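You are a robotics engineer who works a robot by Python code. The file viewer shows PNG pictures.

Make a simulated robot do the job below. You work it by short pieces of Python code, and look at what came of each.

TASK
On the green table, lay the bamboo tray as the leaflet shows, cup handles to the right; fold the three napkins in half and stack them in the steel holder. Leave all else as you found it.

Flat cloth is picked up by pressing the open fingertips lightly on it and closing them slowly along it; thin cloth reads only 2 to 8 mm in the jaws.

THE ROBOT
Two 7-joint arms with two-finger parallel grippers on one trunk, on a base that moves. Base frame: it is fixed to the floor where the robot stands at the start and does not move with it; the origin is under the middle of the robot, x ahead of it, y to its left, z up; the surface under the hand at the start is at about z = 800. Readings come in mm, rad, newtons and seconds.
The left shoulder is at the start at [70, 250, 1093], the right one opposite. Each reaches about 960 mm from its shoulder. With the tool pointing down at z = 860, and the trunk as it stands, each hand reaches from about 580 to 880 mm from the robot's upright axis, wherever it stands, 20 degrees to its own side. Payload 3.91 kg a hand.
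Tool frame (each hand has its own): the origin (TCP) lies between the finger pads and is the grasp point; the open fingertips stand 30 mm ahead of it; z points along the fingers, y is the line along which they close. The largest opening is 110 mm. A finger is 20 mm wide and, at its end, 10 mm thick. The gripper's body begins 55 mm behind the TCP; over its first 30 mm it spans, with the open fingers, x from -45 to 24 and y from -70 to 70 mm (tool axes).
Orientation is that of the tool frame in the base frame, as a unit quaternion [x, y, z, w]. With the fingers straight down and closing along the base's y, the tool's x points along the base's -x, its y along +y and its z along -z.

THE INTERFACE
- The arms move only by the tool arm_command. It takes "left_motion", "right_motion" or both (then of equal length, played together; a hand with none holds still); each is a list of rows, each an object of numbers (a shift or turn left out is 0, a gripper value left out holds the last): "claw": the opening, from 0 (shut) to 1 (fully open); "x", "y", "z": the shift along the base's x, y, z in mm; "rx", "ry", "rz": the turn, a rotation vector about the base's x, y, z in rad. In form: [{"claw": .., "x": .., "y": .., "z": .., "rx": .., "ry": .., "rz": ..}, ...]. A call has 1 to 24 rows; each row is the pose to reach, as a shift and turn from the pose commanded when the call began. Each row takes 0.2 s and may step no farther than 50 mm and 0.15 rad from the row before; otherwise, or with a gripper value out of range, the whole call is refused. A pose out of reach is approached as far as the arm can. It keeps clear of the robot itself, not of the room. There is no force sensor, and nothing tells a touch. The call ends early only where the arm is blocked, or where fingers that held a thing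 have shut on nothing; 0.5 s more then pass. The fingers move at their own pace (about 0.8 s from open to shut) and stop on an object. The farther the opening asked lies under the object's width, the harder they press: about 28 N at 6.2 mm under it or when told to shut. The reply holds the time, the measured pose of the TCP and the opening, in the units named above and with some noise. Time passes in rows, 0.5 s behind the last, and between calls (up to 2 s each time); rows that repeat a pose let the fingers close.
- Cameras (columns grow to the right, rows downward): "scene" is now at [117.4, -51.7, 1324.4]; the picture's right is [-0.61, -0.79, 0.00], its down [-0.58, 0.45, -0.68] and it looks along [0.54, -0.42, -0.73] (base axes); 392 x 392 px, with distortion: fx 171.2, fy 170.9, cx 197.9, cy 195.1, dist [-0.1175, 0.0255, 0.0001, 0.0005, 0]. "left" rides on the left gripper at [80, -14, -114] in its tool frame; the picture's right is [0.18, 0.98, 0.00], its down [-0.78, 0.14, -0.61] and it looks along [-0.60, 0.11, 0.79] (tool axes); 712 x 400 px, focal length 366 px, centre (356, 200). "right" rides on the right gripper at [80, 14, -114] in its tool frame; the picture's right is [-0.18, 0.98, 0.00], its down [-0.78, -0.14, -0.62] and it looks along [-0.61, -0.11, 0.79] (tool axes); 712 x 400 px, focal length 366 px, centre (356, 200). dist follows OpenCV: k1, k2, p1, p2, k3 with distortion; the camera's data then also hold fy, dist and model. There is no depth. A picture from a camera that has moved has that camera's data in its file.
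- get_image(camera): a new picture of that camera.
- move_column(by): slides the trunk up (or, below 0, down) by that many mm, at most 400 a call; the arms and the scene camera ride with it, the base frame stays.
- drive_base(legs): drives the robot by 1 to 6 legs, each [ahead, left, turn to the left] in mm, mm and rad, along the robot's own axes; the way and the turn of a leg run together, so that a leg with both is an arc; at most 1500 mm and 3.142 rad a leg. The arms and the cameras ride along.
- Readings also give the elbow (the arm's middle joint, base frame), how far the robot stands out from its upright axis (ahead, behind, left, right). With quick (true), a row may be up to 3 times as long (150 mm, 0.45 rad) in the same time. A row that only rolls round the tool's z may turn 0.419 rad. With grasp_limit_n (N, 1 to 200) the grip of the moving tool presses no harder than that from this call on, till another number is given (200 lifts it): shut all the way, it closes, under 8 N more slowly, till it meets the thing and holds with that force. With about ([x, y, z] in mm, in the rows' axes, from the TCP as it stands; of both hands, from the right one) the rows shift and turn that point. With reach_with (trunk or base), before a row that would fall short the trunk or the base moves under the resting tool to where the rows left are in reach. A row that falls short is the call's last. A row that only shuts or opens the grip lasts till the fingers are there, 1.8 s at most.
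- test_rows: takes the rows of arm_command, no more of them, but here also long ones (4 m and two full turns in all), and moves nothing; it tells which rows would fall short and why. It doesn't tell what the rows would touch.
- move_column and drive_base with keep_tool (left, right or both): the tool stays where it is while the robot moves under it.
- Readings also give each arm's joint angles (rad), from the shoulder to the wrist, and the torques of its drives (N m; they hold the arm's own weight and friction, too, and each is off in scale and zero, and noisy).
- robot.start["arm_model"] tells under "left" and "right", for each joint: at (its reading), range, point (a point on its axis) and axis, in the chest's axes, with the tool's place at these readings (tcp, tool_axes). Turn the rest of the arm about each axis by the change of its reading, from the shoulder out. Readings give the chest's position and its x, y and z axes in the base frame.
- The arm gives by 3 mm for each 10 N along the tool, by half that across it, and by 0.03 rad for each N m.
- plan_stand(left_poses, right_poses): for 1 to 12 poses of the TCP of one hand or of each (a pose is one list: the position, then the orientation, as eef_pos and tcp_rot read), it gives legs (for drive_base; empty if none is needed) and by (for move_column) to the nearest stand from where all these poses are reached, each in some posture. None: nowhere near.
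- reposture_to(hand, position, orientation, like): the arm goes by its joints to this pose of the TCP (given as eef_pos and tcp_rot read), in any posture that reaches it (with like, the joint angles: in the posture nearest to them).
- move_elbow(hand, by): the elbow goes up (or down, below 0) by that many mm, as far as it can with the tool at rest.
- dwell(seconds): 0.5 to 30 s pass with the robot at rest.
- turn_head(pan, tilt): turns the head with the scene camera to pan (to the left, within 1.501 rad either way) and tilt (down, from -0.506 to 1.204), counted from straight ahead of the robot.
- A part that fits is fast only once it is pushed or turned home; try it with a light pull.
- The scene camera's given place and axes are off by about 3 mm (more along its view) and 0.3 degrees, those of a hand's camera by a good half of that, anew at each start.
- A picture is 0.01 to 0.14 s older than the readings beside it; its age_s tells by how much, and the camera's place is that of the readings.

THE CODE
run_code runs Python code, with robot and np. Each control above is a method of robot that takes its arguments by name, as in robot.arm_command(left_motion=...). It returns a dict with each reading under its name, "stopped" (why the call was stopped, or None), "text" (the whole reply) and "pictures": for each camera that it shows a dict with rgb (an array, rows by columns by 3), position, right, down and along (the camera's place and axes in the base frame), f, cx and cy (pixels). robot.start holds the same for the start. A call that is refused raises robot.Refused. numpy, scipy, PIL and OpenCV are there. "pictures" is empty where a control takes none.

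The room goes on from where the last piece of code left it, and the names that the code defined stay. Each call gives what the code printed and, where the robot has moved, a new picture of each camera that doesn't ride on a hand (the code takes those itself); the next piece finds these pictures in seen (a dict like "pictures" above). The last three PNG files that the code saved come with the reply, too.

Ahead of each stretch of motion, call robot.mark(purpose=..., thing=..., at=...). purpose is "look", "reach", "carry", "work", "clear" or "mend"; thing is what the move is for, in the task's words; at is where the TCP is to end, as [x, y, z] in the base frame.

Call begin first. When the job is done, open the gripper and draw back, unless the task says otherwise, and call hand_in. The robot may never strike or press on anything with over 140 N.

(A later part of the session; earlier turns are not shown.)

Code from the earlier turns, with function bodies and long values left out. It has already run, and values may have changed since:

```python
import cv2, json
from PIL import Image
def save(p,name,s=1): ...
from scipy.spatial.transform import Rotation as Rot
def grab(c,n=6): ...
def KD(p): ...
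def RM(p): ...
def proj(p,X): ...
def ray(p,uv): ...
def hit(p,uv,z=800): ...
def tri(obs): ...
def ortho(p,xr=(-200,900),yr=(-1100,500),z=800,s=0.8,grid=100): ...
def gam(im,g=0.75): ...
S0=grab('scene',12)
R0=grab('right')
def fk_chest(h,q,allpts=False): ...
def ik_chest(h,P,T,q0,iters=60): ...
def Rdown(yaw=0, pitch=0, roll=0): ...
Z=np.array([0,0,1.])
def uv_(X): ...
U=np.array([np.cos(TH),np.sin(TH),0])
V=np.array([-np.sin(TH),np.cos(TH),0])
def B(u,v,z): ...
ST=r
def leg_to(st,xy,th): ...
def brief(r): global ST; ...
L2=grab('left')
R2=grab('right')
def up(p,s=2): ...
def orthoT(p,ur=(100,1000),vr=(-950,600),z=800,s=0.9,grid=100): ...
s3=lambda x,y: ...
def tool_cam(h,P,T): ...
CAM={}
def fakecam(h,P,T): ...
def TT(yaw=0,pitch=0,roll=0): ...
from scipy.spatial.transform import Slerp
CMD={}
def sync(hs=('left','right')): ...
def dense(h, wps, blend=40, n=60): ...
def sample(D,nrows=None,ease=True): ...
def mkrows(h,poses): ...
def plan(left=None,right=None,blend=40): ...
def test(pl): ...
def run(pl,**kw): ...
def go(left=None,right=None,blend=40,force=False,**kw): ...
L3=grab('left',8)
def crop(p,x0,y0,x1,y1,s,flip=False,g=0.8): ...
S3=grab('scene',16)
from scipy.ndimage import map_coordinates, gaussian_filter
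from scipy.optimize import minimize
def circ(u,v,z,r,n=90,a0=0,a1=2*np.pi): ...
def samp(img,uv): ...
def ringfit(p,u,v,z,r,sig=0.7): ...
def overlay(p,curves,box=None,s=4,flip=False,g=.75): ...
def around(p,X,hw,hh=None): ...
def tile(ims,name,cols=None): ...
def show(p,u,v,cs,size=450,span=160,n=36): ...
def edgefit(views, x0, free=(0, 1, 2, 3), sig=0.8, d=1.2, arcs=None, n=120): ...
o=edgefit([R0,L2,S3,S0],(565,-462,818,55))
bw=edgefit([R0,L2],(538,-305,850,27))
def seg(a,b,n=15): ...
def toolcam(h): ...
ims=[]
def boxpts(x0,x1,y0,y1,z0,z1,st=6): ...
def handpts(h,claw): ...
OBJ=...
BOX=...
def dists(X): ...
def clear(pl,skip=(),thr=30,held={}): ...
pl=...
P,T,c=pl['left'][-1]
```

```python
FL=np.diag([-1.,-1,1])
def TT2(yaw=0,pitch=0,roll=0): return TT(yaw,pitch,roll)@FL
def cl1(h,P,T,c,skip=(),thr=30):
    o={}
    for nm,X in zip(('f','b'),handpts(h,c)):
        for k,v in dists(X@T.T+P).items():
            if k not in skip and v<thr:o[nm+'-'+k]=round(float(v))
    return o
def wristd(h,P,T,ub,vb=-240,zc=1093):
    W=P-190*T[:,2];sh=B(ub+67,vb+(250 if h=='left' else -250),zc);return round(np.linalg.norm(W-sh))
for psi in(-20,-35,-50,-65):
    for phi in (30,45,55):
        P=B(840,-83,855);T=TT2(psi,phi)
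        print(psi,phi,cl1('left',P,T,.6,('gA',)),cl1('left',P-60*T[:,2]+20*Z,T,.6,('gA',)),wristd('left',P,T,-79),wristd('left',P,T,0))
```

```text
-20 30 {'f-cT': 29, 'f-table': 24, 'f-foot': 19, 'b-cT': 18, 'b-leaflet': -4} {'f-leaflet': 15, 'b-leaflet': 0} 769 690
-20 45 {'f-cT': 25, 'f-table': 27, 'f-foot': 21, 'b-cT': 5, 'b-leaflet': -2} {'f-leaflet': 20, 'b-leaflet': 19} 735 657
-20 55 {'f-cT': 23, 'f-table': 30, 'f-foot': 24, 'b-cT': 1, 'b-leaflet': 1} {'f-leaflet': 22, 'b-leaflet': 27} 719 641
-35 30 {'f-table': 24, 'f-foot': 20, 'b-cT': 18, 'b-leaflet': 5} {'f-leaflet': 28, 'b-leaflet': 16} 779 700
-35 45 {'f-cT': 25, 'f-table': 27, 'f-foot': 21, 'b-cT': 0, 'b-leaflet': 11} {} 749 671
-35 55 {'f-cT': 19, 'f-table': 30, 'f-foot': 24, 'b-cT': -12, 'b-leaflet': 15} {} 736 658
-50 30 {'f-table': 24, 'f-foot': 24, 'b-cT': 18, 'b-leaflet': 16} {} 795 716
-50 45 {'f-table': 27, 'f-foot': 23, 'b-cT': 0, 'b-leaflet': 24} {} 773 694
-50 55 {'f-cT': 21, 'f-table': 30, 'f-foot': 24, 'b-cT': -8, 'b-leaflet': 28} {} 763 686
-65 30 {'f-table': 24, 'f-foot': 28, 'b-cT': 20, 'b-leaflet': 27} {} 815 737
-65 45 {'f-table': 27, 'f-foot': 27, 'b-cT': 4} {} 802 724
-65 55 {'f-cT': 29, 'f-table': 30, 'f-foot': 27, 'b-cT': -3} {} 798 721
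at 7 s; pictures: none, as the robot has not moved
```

```python
pl=plan(left=[(B(570,-200,1060),Slerp([0,1],Rot.from_matrix([CMD['left'][1],TT2(-62,27)]))(.5).as_matrix(),.85),(B(690,-25,1000),TT2(-62,27),.64)],right=[(B(256,-797,940),TT(0,0),.64)],blend=80)
clear(pl);t=test(pl);print(t)
if 'every row' in t:
    robot.mark(purpose='reach',thing='glass',at=B(256,-797,940).tolist())
    run(pl)
    R4=grab('right');L4=grab('left')
    tile([show(R4,258,-797,[(800,17),(870,19.5)],800,130),up(R4,1)],'r.png')
    Image.fromarray(gam(cv2.resize(L4['rgb'],None,fx=2,fy=2))).save('l.png')
```

```text
left 18 rows; {}
right 18 rows; {}
hands apart 293
every row is in reach
t 12.1 stopped None base [-151.7, -202.0, -0.319] chest z 1092.2
  left uvz [ 688.8  -23.9 1001. ] w 72.0 q [1.464, 0.581, -1.136, 1.182, -1.569, 1.471, -0.52] elb [ 331.4  218.7 1065.1]
  right uvz [ 254.3 -796.   941.5] w 72.0 q [0.539, 2.096, -0.777, 2.142, 1.871, -1.201, 0.19] elb [ -92.4 -840.  1262. ]
  err left [-1.2  1.1  1. ] 0.006 rows 18
  err right [-1.7  1.   1.5] 0.006 rows 18
at 12 s; pictures: scene, r.png, l.png
```

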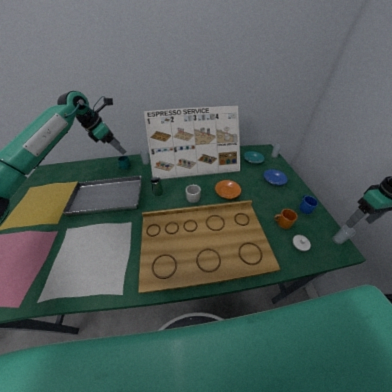

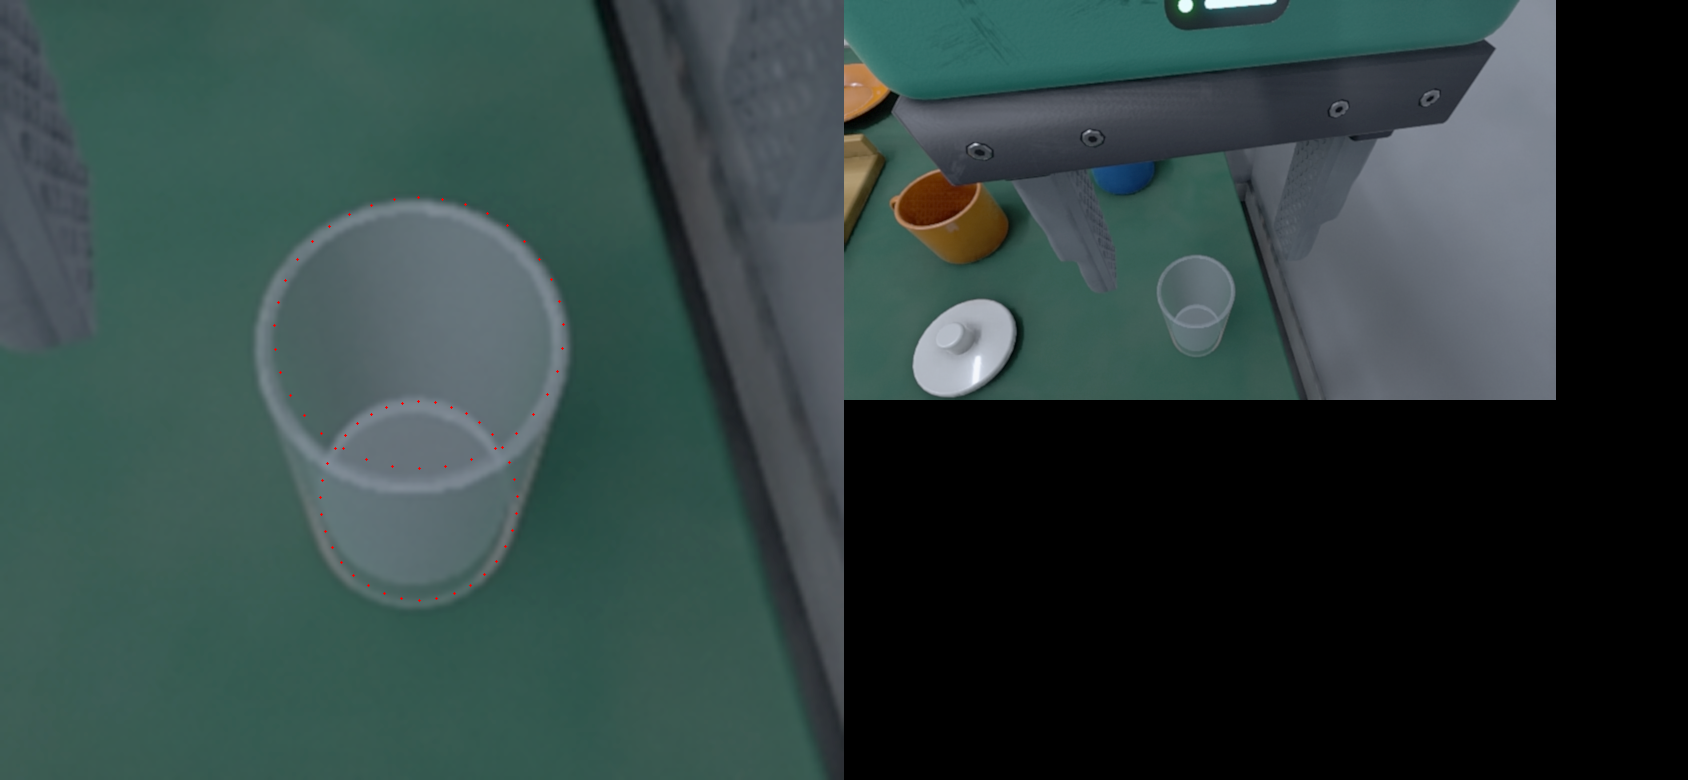

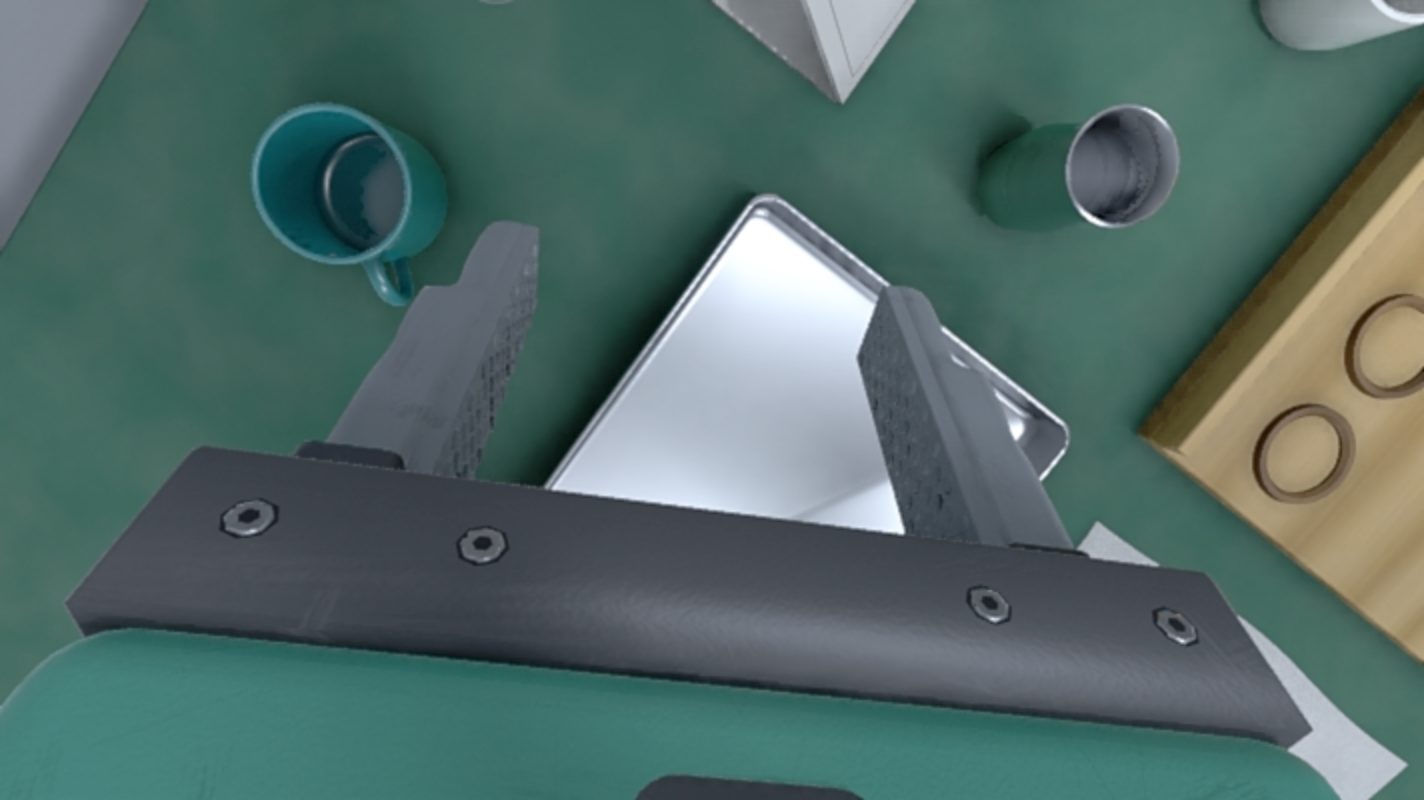

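```python
b=edgefit([R4],(257.5,-796.5,800,17.7),(0,1,3),arcs=[(100,260)],d=.8);print('bottom',b)
for z in (864,868,872): print('top',edgefit([R4],(256,-796,z,21),(0,1,3),d=.8))
print('orange rim',edgefit([R2,R4],(362,-628,860,28),arcs=[None,(90,270)],d=.8))
for z in (855,860,865): print(z,'or',edgefit([R2],(362,-628,z,28),(0,1,3),d=.8),edgefit([R4],(362,-628,z,28),(0,1,3),arcs=[(70,290)],d=.8),'teal',edgefit([L3],(826,26,z,28),(0,1,3),d=.8),edgefit([L4],(826,26,z,28),(0,1,3),d=.8))
for z in (806,810,814):
    print(z,[ringfit(p,400,-146,z,23,1.5) for p in (L2,L4)])
T0=edgefit([R4],(256,-796,868,21),(0,1,3),d=.8)
tile([overlay(R4,[circ(*b),circ(*T0)],around(R4,B(256,-796,840),70),6,True),show(L4,400,-146,[(812,25),(812,20)],800,100)],'a.png')
```

```text
bottom [ 258.  -796.2  800.    18.2]
top [ 259.  -796.2  864.    21.7]
top [ 257.2 -795.9  868.    21.3]
top [ 255.5 -795.6  872.    20.8]
orange rim [ 364.5 -630.6  852.7   24.8]
855 or [ 363.4 -631.4  855.    24.8] [ 362.6 -632.8  855.    24.7] teal [812.4  12.4 855.   24. ] [815.6  15.9 855.   25.2]
860 or [ 361.3 -634.2  860.    24.3] [ 357.9 -636.5  860.    24. ] teal [821.9  17.2 860.    0. ] [812.3  15.  860.   25.9]
865 or [ 359.2 -636.9  865.    23.9] [ 362.8 -631.9  865.    35.4] teal [814.    8.9 865.    0. ] [811.7  12.5 865.   25.5]
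806 [array([ 400.8, -144.5,   23.2]), array([ 392.1, -148.9,   23.1])]
810 [array([ 399.9, -147.3,   22.9]), array([ 395.9, -147.6,   22.9])]
814 [array([ 399. , -150. ,   22.6]), array([ 399.8, -146.2,   22.6])]
at 12 s; pictures: a.png
```

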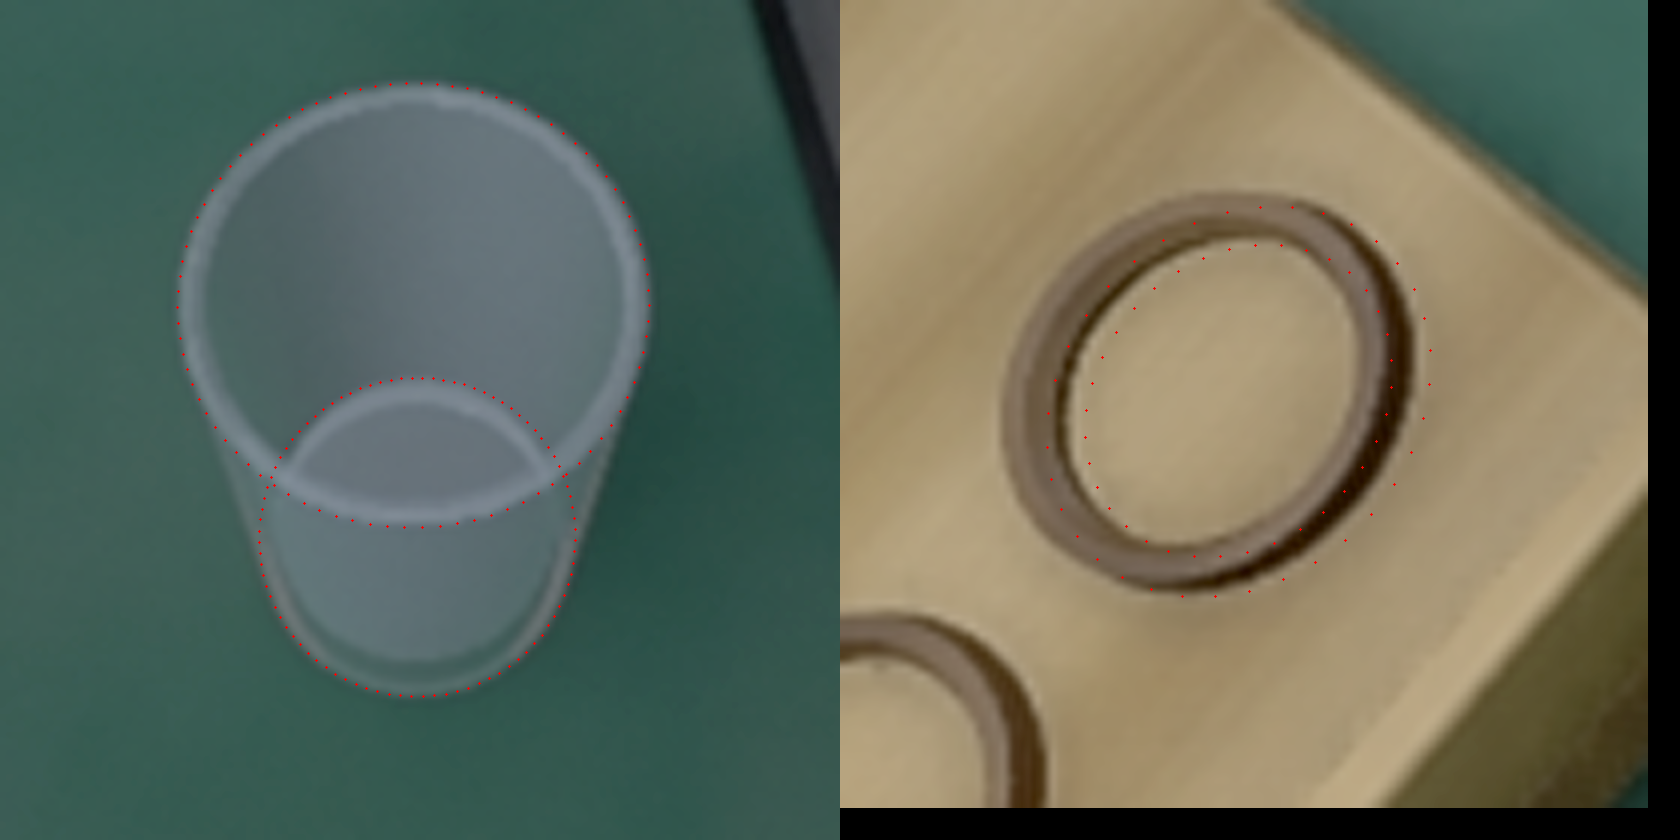

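```python
CORR=dict(right=np.array([0,1.25,0.]),left=np.array([0,0,0.]))
def pose(h,r=None):
    r=r or ST;return np.array(r[h+'_eef_pos'],float),Rot.from_quat(r[h+'_tcp_rot']).as_matrix()
def look(h,n=6):
    p=grab(h,n);P,T=pose(h);p['position']=p['position']+T@CORR[h];p['P']=P;p['T']=T;return p
def grip(h,c,lim=None,n=1):
    kw={} if lim is None else dict(grasp_limit_n=lim)
    hs=[h] if isinstance(h,str) else h
    r=robot.arm_command(**{k+'_motion':[dict(claw=float(c))]*n for k in hs},**kw)
    for k in hs: CMD[k][2]=c
    global ST;ST=r;print('grip',[(k,r[k+'_gripper_width']) for k in hs],r['stopped'],'t',r['clock']);return r
def addgrip(pl,h,c,n=1):
    for i in range(n):
        for k in pl: pl[k].append((pl[k][-1][0],pl[k][-1][1],c if (k==h or h=='both') else pl[k][-1][2]))
    return pl
Pg=B(258.5,-795,862)
robot.mark(purpose='reach',thing='glass',at=Pg.tolist())
pl=addgrip(plan(right=[(Pg,TT(0,0),.6,35)]),'right',0)
run(pl,grasp_limit_n=12)
R5=look('right');Image.fromarray(up(R5)).save('r.png')
OBJ.pop('gC')
pl=plan(right=[(B(262,-785,945),TT(0,0),0),(B(380,-330,945),TT(25,0),0),(B(400,-213,903),TT(30,0),0)],blend=70)
clear(pl,held={'right':boxpts(-18,18,-18,18,0,62)});print(test(pl))
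```

```text
t 14.8 stopped None base [-151.7, -202.0, -0.319] chest z 1092.2
  left uvz [ 689.   -24.  1000.9] w 72.0 q [1.464, 0.581, -1.136, 1.182, -1.569, 1.471, -0.52] elb [ 331.4  218.7 1065.1]
  right uvz [ 256.7 -794.8  863.1] w 41.2 q [0.468, 1.998, -0.887, 2.138, 1.719, -1.054, 0.257] elb [ -65.2 -858.2 1234. ]
  err right [-1.8  0.2  1.1] 0.004 rows 5
right 16 rows; {'held-cO': (21, 6), 'held-table': (11, 0)}
hands apart 230
every row is in reach
at 15 s; pictures: scene, r.png
```

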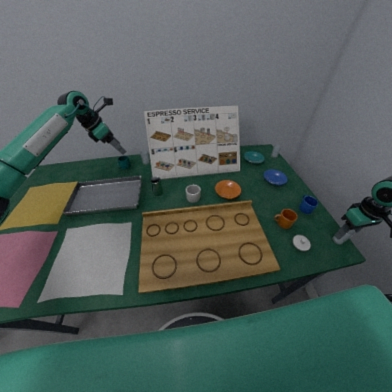

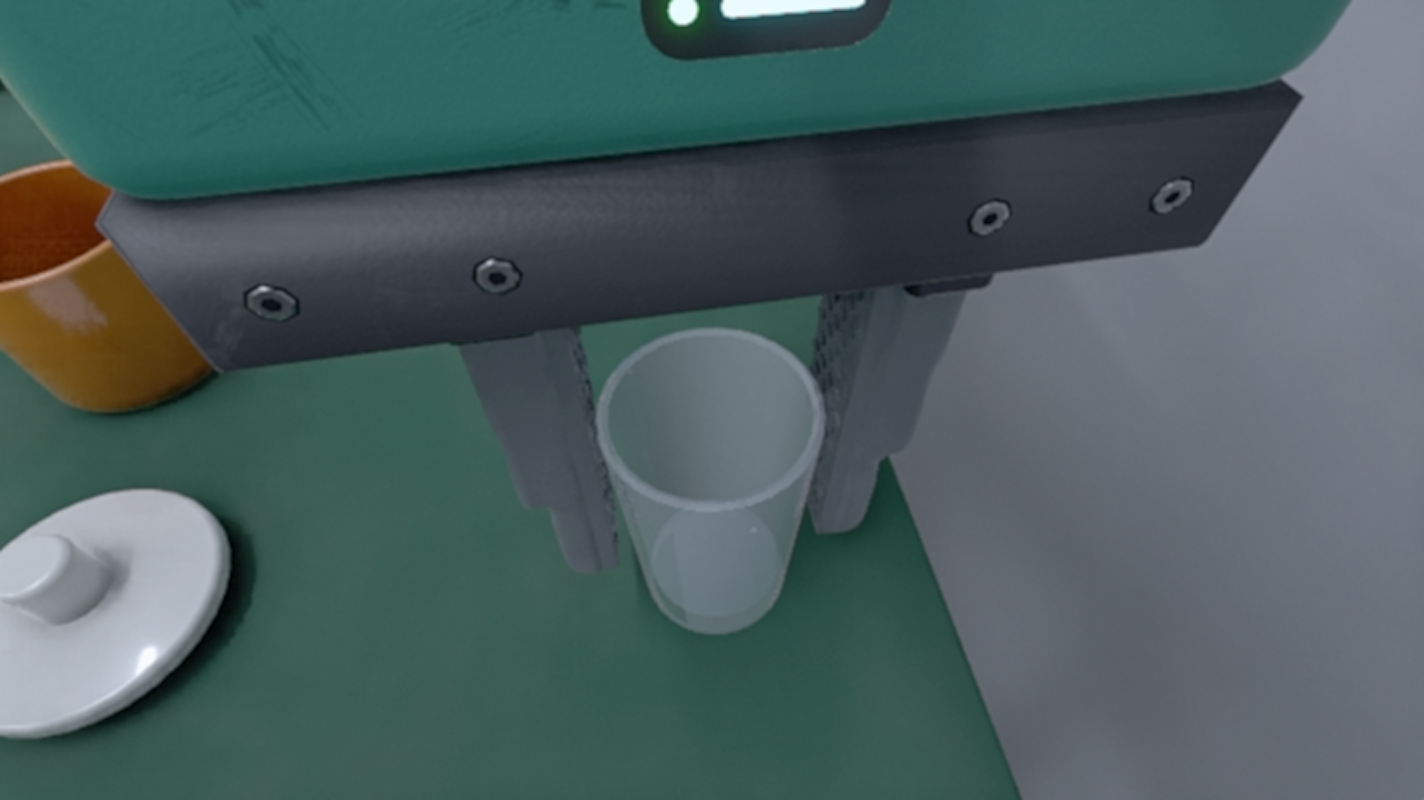

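```python
R4c=dict(R4);R4c['position']=R4['position']+1.25*V
for z in (862,866,870): print(z,edgefit([R4c],(257,-795,z,21.4),(0,1,3),d=.8),edgefit([R5],(257,-795,z,21.4),(0,1,3),d=.8))
for z in (796,800,804): print(z,edgefit([R4c],(258,-795,z,18.2),(0,1,3),arcs=[(100,260)],d=.8),edgefit([R5],(258,-795,z,18.2),(0,1,3),arcs=[(100,260)],d=.8))
sync()
robot.mark(purpose='carry',thing='glass',at=B(400,-213,903).tolist())
go(right=[(B(260,-788,950),TT(0,0),0),(B(380,-330,950),TT(25,0),0),(B(400,-213,903),TT(30,0),0)],blend=70)
R6=look('right');Image.fromarray(up(R6)).save('r.png')
```

```text
862 [ 259.9 -795.1  862.    21.9] [ 262.3 -795.3  862.    22.5]
866 [ 258.1 -794.8  866.    21.5] [ 259.4 -794.8  866.    21.7]
870 [ 256.4 -794.5  870.    21. ] [ 256.4 -794.2  870.    20.9]
796 [ 259.3 -795.2  796.    18.5] [ 260.3 -795.8  796.    18.6]
800 [ 258.  -795.   800.    18.2] [ 258.5 -795.5  800.    18.2]
804 [ 256.7 -794.7  804.    17.9] [ 256.7 -795.1  804.    17.7]
t 21.1 stopped None base [-151.7, -202.0, -0.319] chest z 1095.0
  left uvz [ 689.   -22.5 1000.5] w 72.0 q [1.459, 0.585, -1.133, 1.192, -1.573, 1.47, -0.518] elb [ 331.2  219.6 1066. ]
  right uvz [ 400.  -213.1  903.5] w 41.2 q [1.593, 0.297, -1.593, 1.878, 1.578, -1.552, 1.058] elb [ 379.4 -584.4 1103.9]
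  err right [ 0.  -0.1  0.5] 0.005 rows 16
at 21 s; pictures: scene, r.png
```

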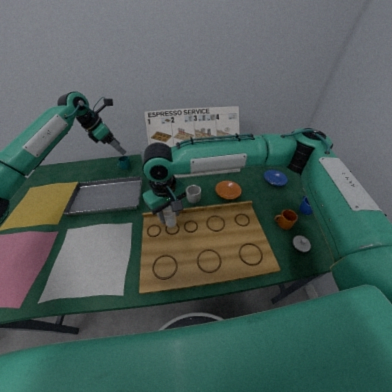

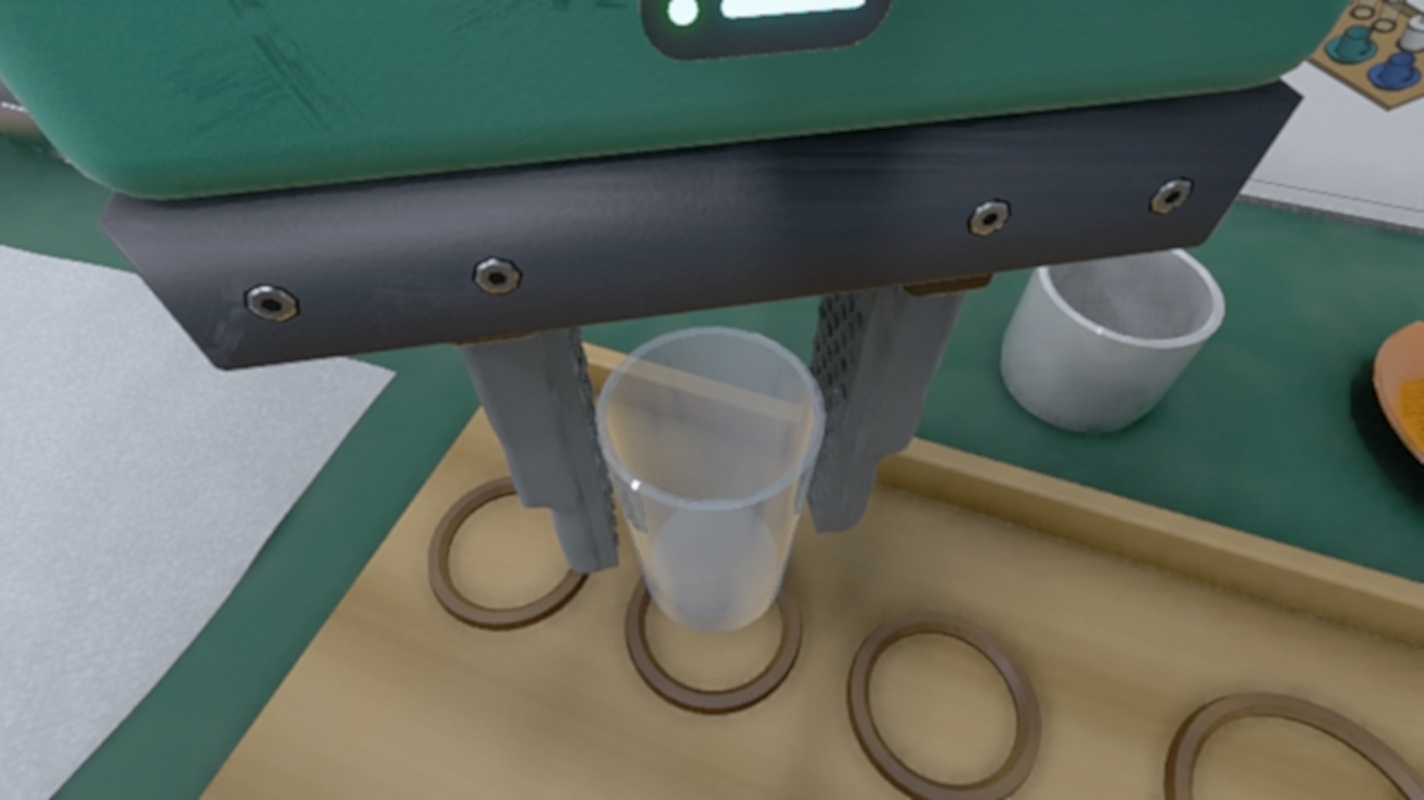

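```python
def ringfit2(p,u,v,z,r,arc=(0,360),sig=2.5,fixr=False):
    g=gaussian_filter(p['rgb'][...,1].astype(float),sig)
    def f(x):
        q=proj(p,circ(x[0],x[1],z,r if fixr else x[2],90,*np.radians(arc)));return samp(g,q).mean()
    x0=np.array([u,v] if fixr else [u,v,r],float);n=len(x0)
    return minimize(f,x0,method='Nelder-Mead',options=dict(initial_simplex=x0+np.r_[np.zeros((1,n)),np.eye(n)*1.5])).x.round(1)
for z in (808,812,816):
    print(z,ringfit2(R6,400,-146,z,23,(60,270)),ringfit2(R6,400,-213,z,23,(110,310)),ringfit2(R6,400,-279,z,23),ringfit2(R6,400,-370,z,32,(-40,110)))
gb=edgefit([R6],(400,-213,843.5,17.8),(0,1),arcs=[(130,290)],d=.8);print(gb)
Image.fromarray(overlay(R6,[circ(400,v,815,rr) for v in(-146.5,-213,-279.5) for rr in (21,25)]+[circ(*gb)],(200,0,520,180),5,True)).save('a.png')
```

```text
808 [ 399.4 -148.7   23.3] [ 397.4 -215.4   22.2] [ 397.4 -279.7   22.6] [ 399.1 -369.6   30.7]
812 [ 397.9 -150.5   22.8] [ 395.9 -215.9   21.8] [ 396.  -278.9   22.2] [ 397.7 -367.1   30.1]
816 [ 396.4 -152.2   22.4] [ 394.5 -216.4   21.4] [ 394.6 -278.2   21.8] [ 396.2 -364.7   29.5]
[ 400.6 -213.5  843.5   17.8]
at 21 s; pictures: a.png
```

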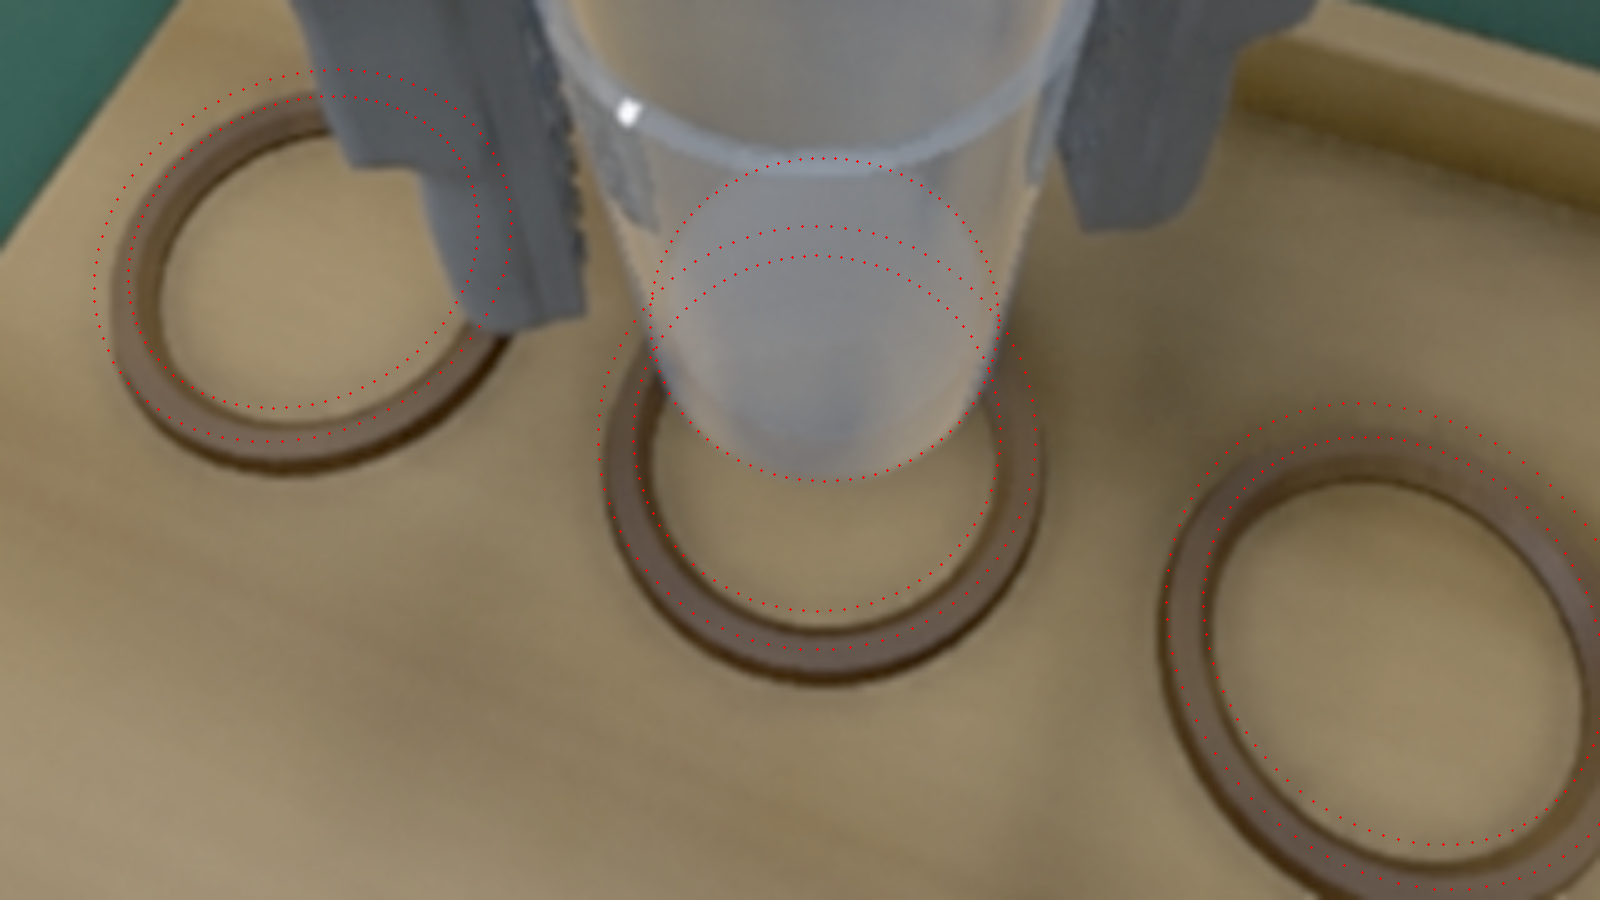

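```python
go(right=[(B(397.3,-214.0,880),TT(30,0),0,20)])
R7=look('right')
def ringmodel(p,u,v,z,ri,ro,h):
    # silhouette points of a raised ring whose foot is at z
    a=np.linspace(0,2*np.pi,96,endpoint=False);e=np.cos(a)[:,None]*U+np.sin(a)[:,None]*V;c=B(u,v,z)
    out=[]
    for r,sg in((ro,1),(ri,-1)):
        X=c+r*e;facing=(((p['position']-X)*e).sum(1)*sg>0)
        out.append((X+np.where(facing,0,h)[:,None]*Z,e*sg))
    return out
def handmask(p,h,w,held=None):
    q=toolcam(h);q['position']=q['position']+CORR[h];m=np.zeros(p['rgb'].shape[:2],np.uint8)
    parts=[boxpts(-11,11,s*(w/2-1),s*(w/2+13),5,31,50) for s in(1,-1)]+[boxpts(-11,11,s*(w/2-1),s*(w/2+19),-60,10,80) for s in(1,-1)]+[boxpts(-45,26,-74,74,-70,-53,200)]
    for X in parts:
        uv=proj(q,X);uv=uv[np.isfinite(uv).all(1)];cv2.fillConvexPoly(m,cv2.convexHull(np.clip(uv,-3000,3000).astype(np.int32)),1)
    if held is not None:
        for X in held: cv2.fillConvexPoly(m,cv2.convexHull(np.clip(np.nan_to_num(proj(p,X)),-3000,3000).astype(np.int32)),1)
    m[255:]=1
    return cv2.dilate(m,np.ones((5,5),np.uint8))
def ringscore(p,g,m,pars):
    t=0
    for X,nrm in ringmodel(p,*pars):
        q=proj(p,X);tt=np.roll(q,-1,0)-np.roll(q,1,0);nn=np.c_[tt[:,1],-tt[:,0]];nn/=np.linalg.norm(nn,axis=1)[:,None]+1e-9
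        nn*=np.sign(((proj(p,X+nrm)-q)*nn).sum(1))[:,None]
        ok=(q[:,0]>2)&(q[:,1]>2)&(q[:,0]<g.shape[1]-3)&(q[:,1]<g.shape[0]-3)
        ok&=samp(m.astype(float),q)<.01
        t+=(np.clip(samp(g,q+1.2*nn)-samp(g,q-1.2*nn),-.4,.4)*ok).sum()
    return t
def nm(f,x0,step=1.,tries=3):
    x0=np.array(x0,float);n=len(x0);best=None;rs=np.random.RandomState(1)
    for k in range(tries):
        y=(x0 if best is None else best.x)+(rs.randn(n)*step*.7 if k else 0)
        s=minimize(f,y,method='Nelder-Mead',options=dict(initial_simplex=y+np.r_[np.zeros((1,n)),np.eye(n)*step],xatol=.02,fatol=1e-3,maxfev=1500))
        if best is None or s.fun<best.fun:best=s
    return best.x
def lg(p,s=1.0): return gaussian_filter(np.log(p['rgb'][...,1].astype(float)+10),s)
def heldcyl(p,zs,rs):
    c=uv_(p['P'])[0];return [np.vstack([circ(c[0],c[1],c[2]+dz,r,24) for dz,r in zip(zs,rs)])]
D=[(p,lg(p),handmask(p,'right',41,heldcyl(p,(-60,8),(19,22)))) for p in (R6,R7)]
def f(x):
    u,v,z,du,pit,ri,ro,h=x
    return -sum(ringscore(p,g,m,(u+k*du,v+k*pit,z,ri,ro,h)) for p,g,m in D for k in(-1,0,1))
x=nm(f,[398,-214.3,807,.7,65.5,20.7,24.5,4],1.,3);print(x.round(2),f(x))
gb=edgefit([R7],(397.5,-214,820.5,17.8),(0,1),arcs=[(130,290)],d=.8);print(gb)
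cs=[X for k in(-1,0,1) for X,_ in ringmodel(R7,x[0]+k*x[3],x[1]+k*x[4],x[2],*x[5:])]
Image.fromarray(overlay(R7,cs+[circ(*gb)],(200,0,520,180),5,True)).save('a.png')
```

```text
t 22.1 stopped None base [-151.7, -202.0, -0.319] chest z 1095.0
  left uvz [ 689.   -22.5 1000.4] w 72.0 q [1.459, 0.585, -1.133, 1.192, -1.573, 1.47, -0.518] elb [ 331.2  219.6 1066. ]
  right uvz [ 397.  -213.8  880.1] w 41.2 q [1.559, 0.298, -1.618, 1.887, 1.536, -1.527, 1.066] elb [ 379.6 -584.3 1090. ]
  err right [-0.3  0.2  0.1] 0.005 rows 3
[ 3.9839e+02 -2.1449e+02  8.0886e+02  3.5000e-01  6.5780e+01  1.9790e+01
  2.5630e+01  3.4300e+00] -247.36994428817405
[ 397.8 -214.5  820.5   17.8]
at 22 s; pictures: scene, a.png
```

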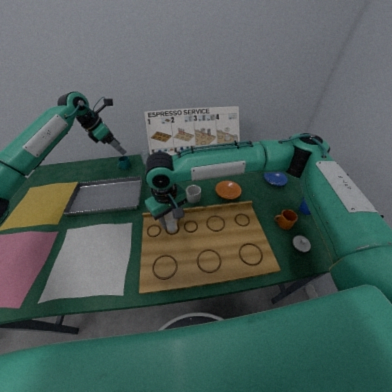

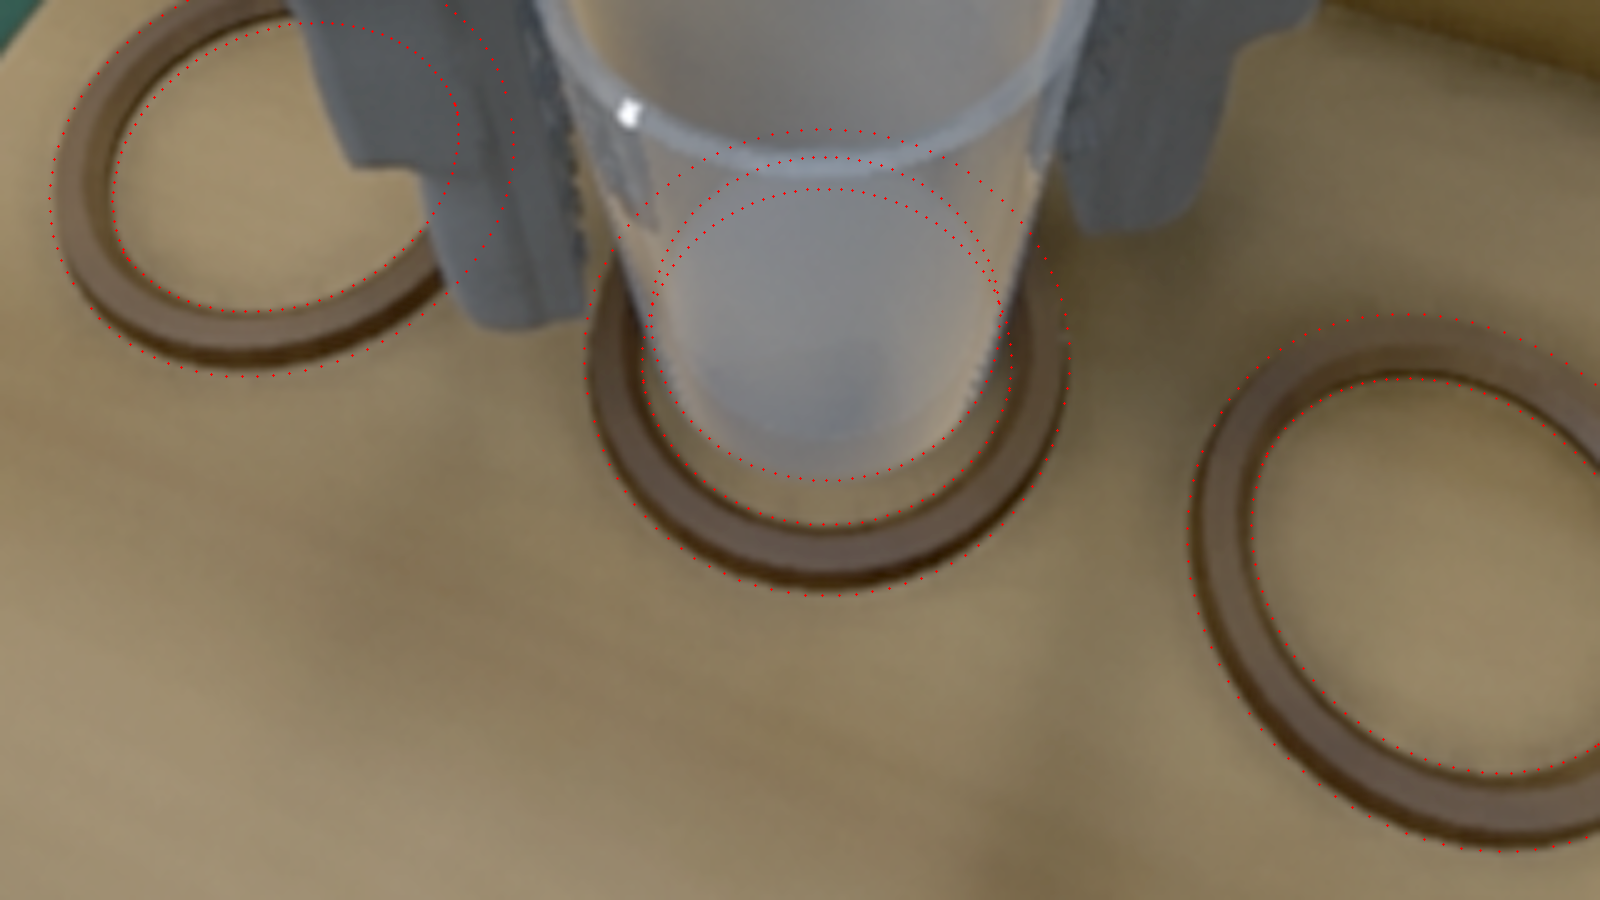

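```python
np.set_printoptions(suppress=True,precision=2,linewidth=160)
print(ST['right_joint torques'])
go(right=[(B(397.9,-214.0,866),TT(30,0),0,8)])
print(ST['right_joint torques'])
R8=look('right')
Image.fromarray(overlay(R8,[],(200,0,520,250),4,True)).save('a.png')
print(edgefit([R8],(398,-214,875,21),(0,1,2),d=.8)-np.r_[uv_(R8['P'])[0],0],edgefit([R7],(398,-214,887,21),(0,1,2),d=.8)-np.r_[uv_(R7['P'])[0],0])
```

```text
[20.64, -0.81, 11.57, 2.66, -0.28, 0.27, -0.01]
t 23.1 stopped None base [-151.7, -202.0, -0.319] chest z 1095.3
  left uvz [ 688.8  -23.  1000.3] w 72.0 q [1.457, 0.585, -1.133, 1.19, -1.573, 1.47, -0.518] elb [ 331.2  219.8 1064.9]
  right uvz [ 399.  -215.2  870.4] w 41.4 q [1.543, 0.3, -1.628, 1.881, 1.515, -1.517, 1.061] elb [ 378.6 -585.5 1084. ]
  err right [ 1.1 -1.2  4.4] 0.007 rows 3
[16.43, -2.27, 8.65, 2.47, -0.13, 0.66, -0.04]
[-1.3  0.1 11.5 21. ] [-0.9 -0.1  7.4 21. ]
at 23 s; pictures: scene, a.png
```

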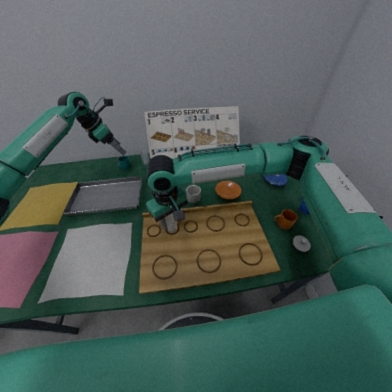

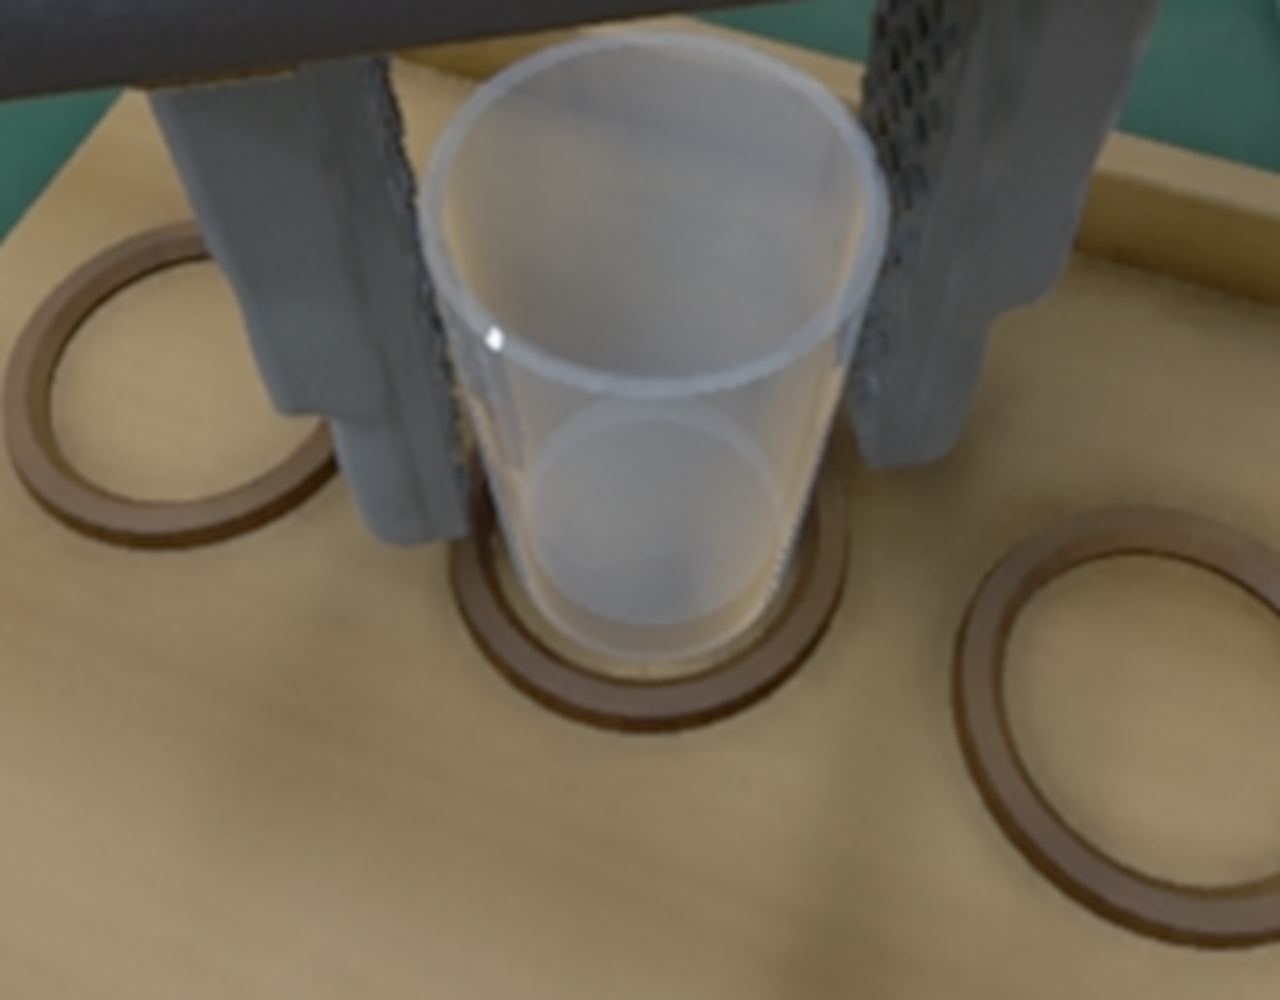

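```python
tile([overlay(p,[],(280,40,440,250),5,True) for p in (R7,R8)],'a.png')
for p in (R6,R7,R8):
    g,m=lg(p),handmask(p,'right',41,heldcyl(p,(-60,12),(19,22)))
    for pit in (65.5,):
        f=lambda x:-sum(ringscore(p,g,m,(x[0]+k*.3,x[1]+k*pit,x[2],x[3],x[4],x[5])) for k in(-1,0,1))
        print(nm(f,[398,-214.3,808,20,25.5,3.5],1.,2))
    c=uv_(p['P'])[0]
    print(' bottom',c,edgefit([p],(c[0],c[1],c[2]-59,17.8),(0,1,2),arcs=[(120,300)],d=.8))
```

```text
[ 398.1  -214.56  809.76   19.7    25.44    3.75]
 bottom [ 400.  -213.1  903.5] [ 400.5 -213.6  843.7   17.8]
[ 398.08 -214.6   809.42   19.81   25.44    3.94]
 bottom [ 397.  -213.8  880.1] [ 395.9 -215.   826.3   17.8]
[ 398.41 -214.27  809.75   19.76   25.45    3.77]
 bottom [ 399.  -215.2  870.4] [ 392.  -216.5  826.2   17.8]
at 23 s; pictures: a.png
```

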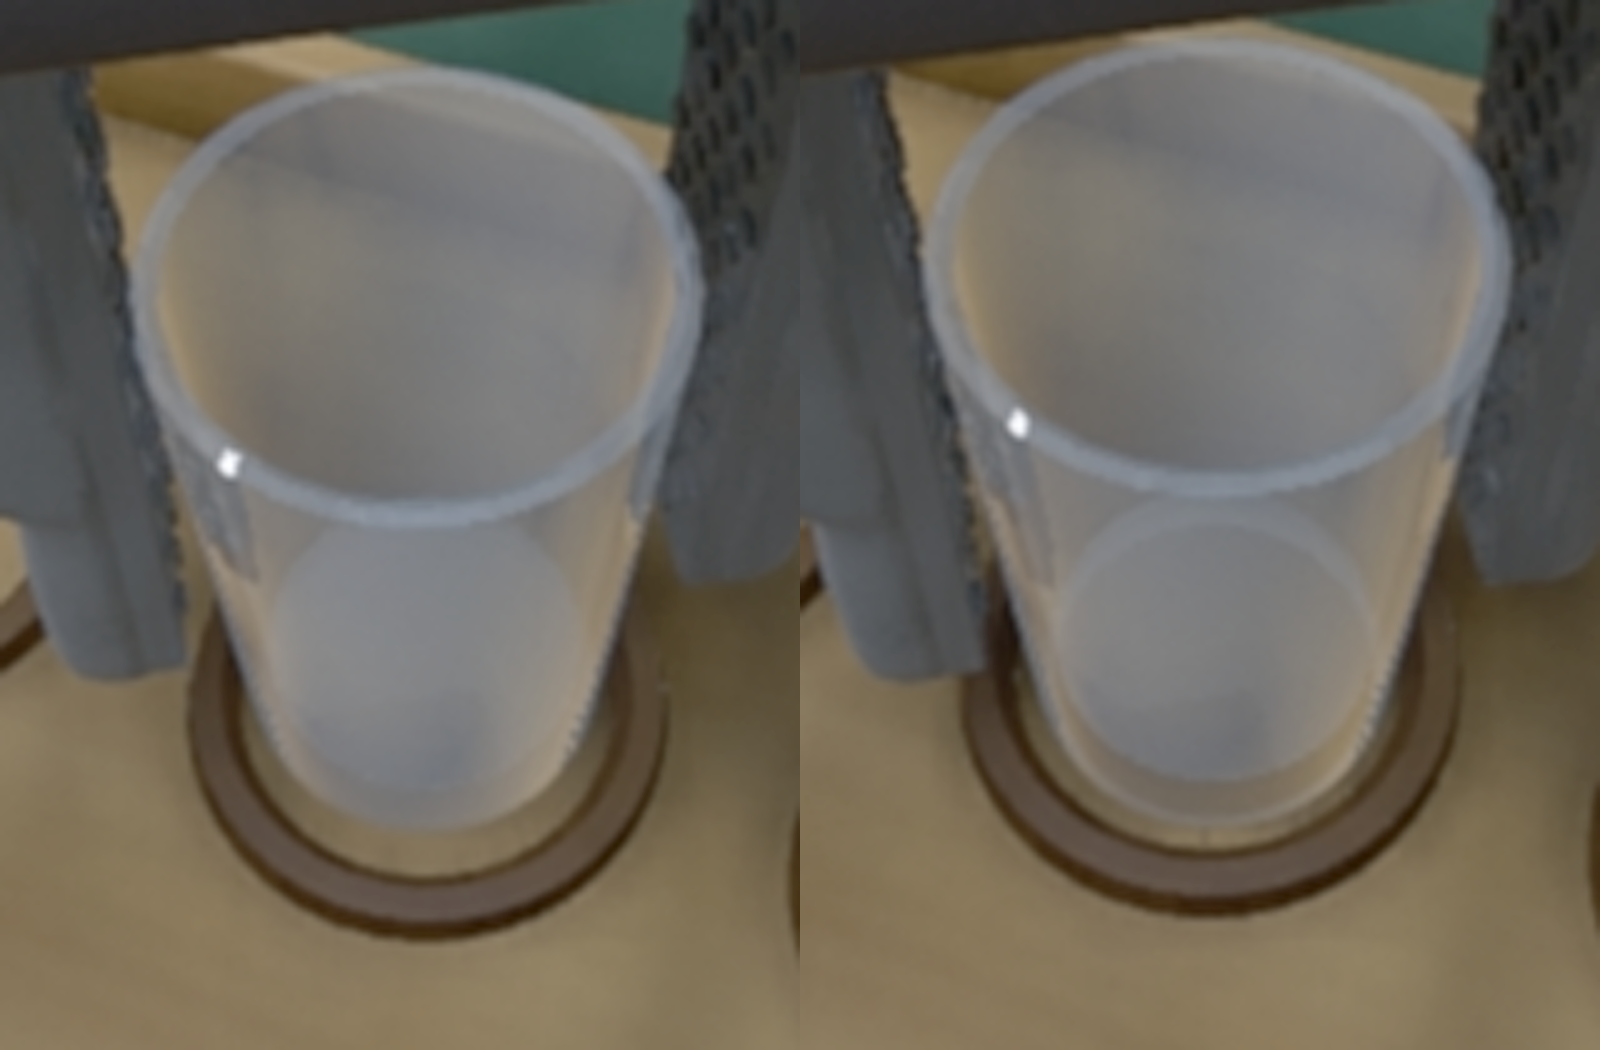

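```python
robot.mark(purpose='clear',thing='glass',at=B(420,-260,965).tolist())
P0,T0_,_=CMD['right']
pl={'right':[(P0+3.5*Z,T0_,0.)]}
pl=addgrip(pl,'right',.56)
run(pl)
go(right=[(B(398,-214,930),TT(30,0),.56,35),(B(430,-300,975),TT(20,5),.62)],blend=30)
OBJ['gC']=[398,-214,810,881,21.5];BOX['tray'][5]=813
print(cl1('left',CMD['left'][0]+85*U,CMD['left'][1],.64,thr=60))
robot.mark(purpose='reach',thing='far glasses',at=B(770,-23,1000).tolist())
r=robot.drive_base(legs=[[85,0,0]]);brief(r);sync()
L5=look('left');S5=grab('scene',8)
Image.fromarray(gam(cv2.resize(L5['rgb'],None,fx=2,fy=2))).save('l.png')
```

```text
t 23.8 stopped None base [-151.7, -201.9, -0.319] chest z 1095.0
  left uvz [ 688.8  -22.3 1000.5] w 72.0 q [1.459, 0.585, -1.133, 1.192, -1.573, 1.47, -0.518] elb [ 330.8  219.7 1065.9]
  right uvz [ 397.8 -213.6  869.6] w 61.2 q [1.543, 0.297, -1.63, 1.883, 1.515, -1.518, 1.065] elb [ 379.4 -584.2 1083. ]
  err right [-0.1  0.4  0.1] 0.007 rows 2
t 25.9 stopped None base [-151.7, -202.0, -0.319] chest z 1090.6
  left uvz [ 688.9  -22.9 1000.5] w 72.0 q [1.466, 0.583, -1.133, 1.189, -1.571, 1.475, -0.517] elb [ 331.3  218.8 1062.9]
  right uvz [ 430.1 -300.1  974.8] w 67.1 q [1.7, 0.525, -1.515, 1.96, 1.639, -1.6, 1.091] elb [ 343.6 -669.  1138. ]
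  err right [ 0.1 -0.1 -0.2] 0.004 rows 5
{}
t 27.7 stopped None base [-70.5, -227.5, -0.326] chest z 1090.8
  left uvz [ 773.8  -22.8 1001. ] w 72.0 q [1.466, 0.583, -1.133, 1.19, -1.571, 1.475, -0.517] elb [ 416.9  219.1 1062.9]
  right uvz [ 514.8 -299.6  974.7] w 67.1 q [1.7, 0.525, -1.515, 1.963, 1.635, -1.6, 1.094] elb [ 429.2 -668.7 1138.1]
at 28 s; pictures: scene, l.png
```

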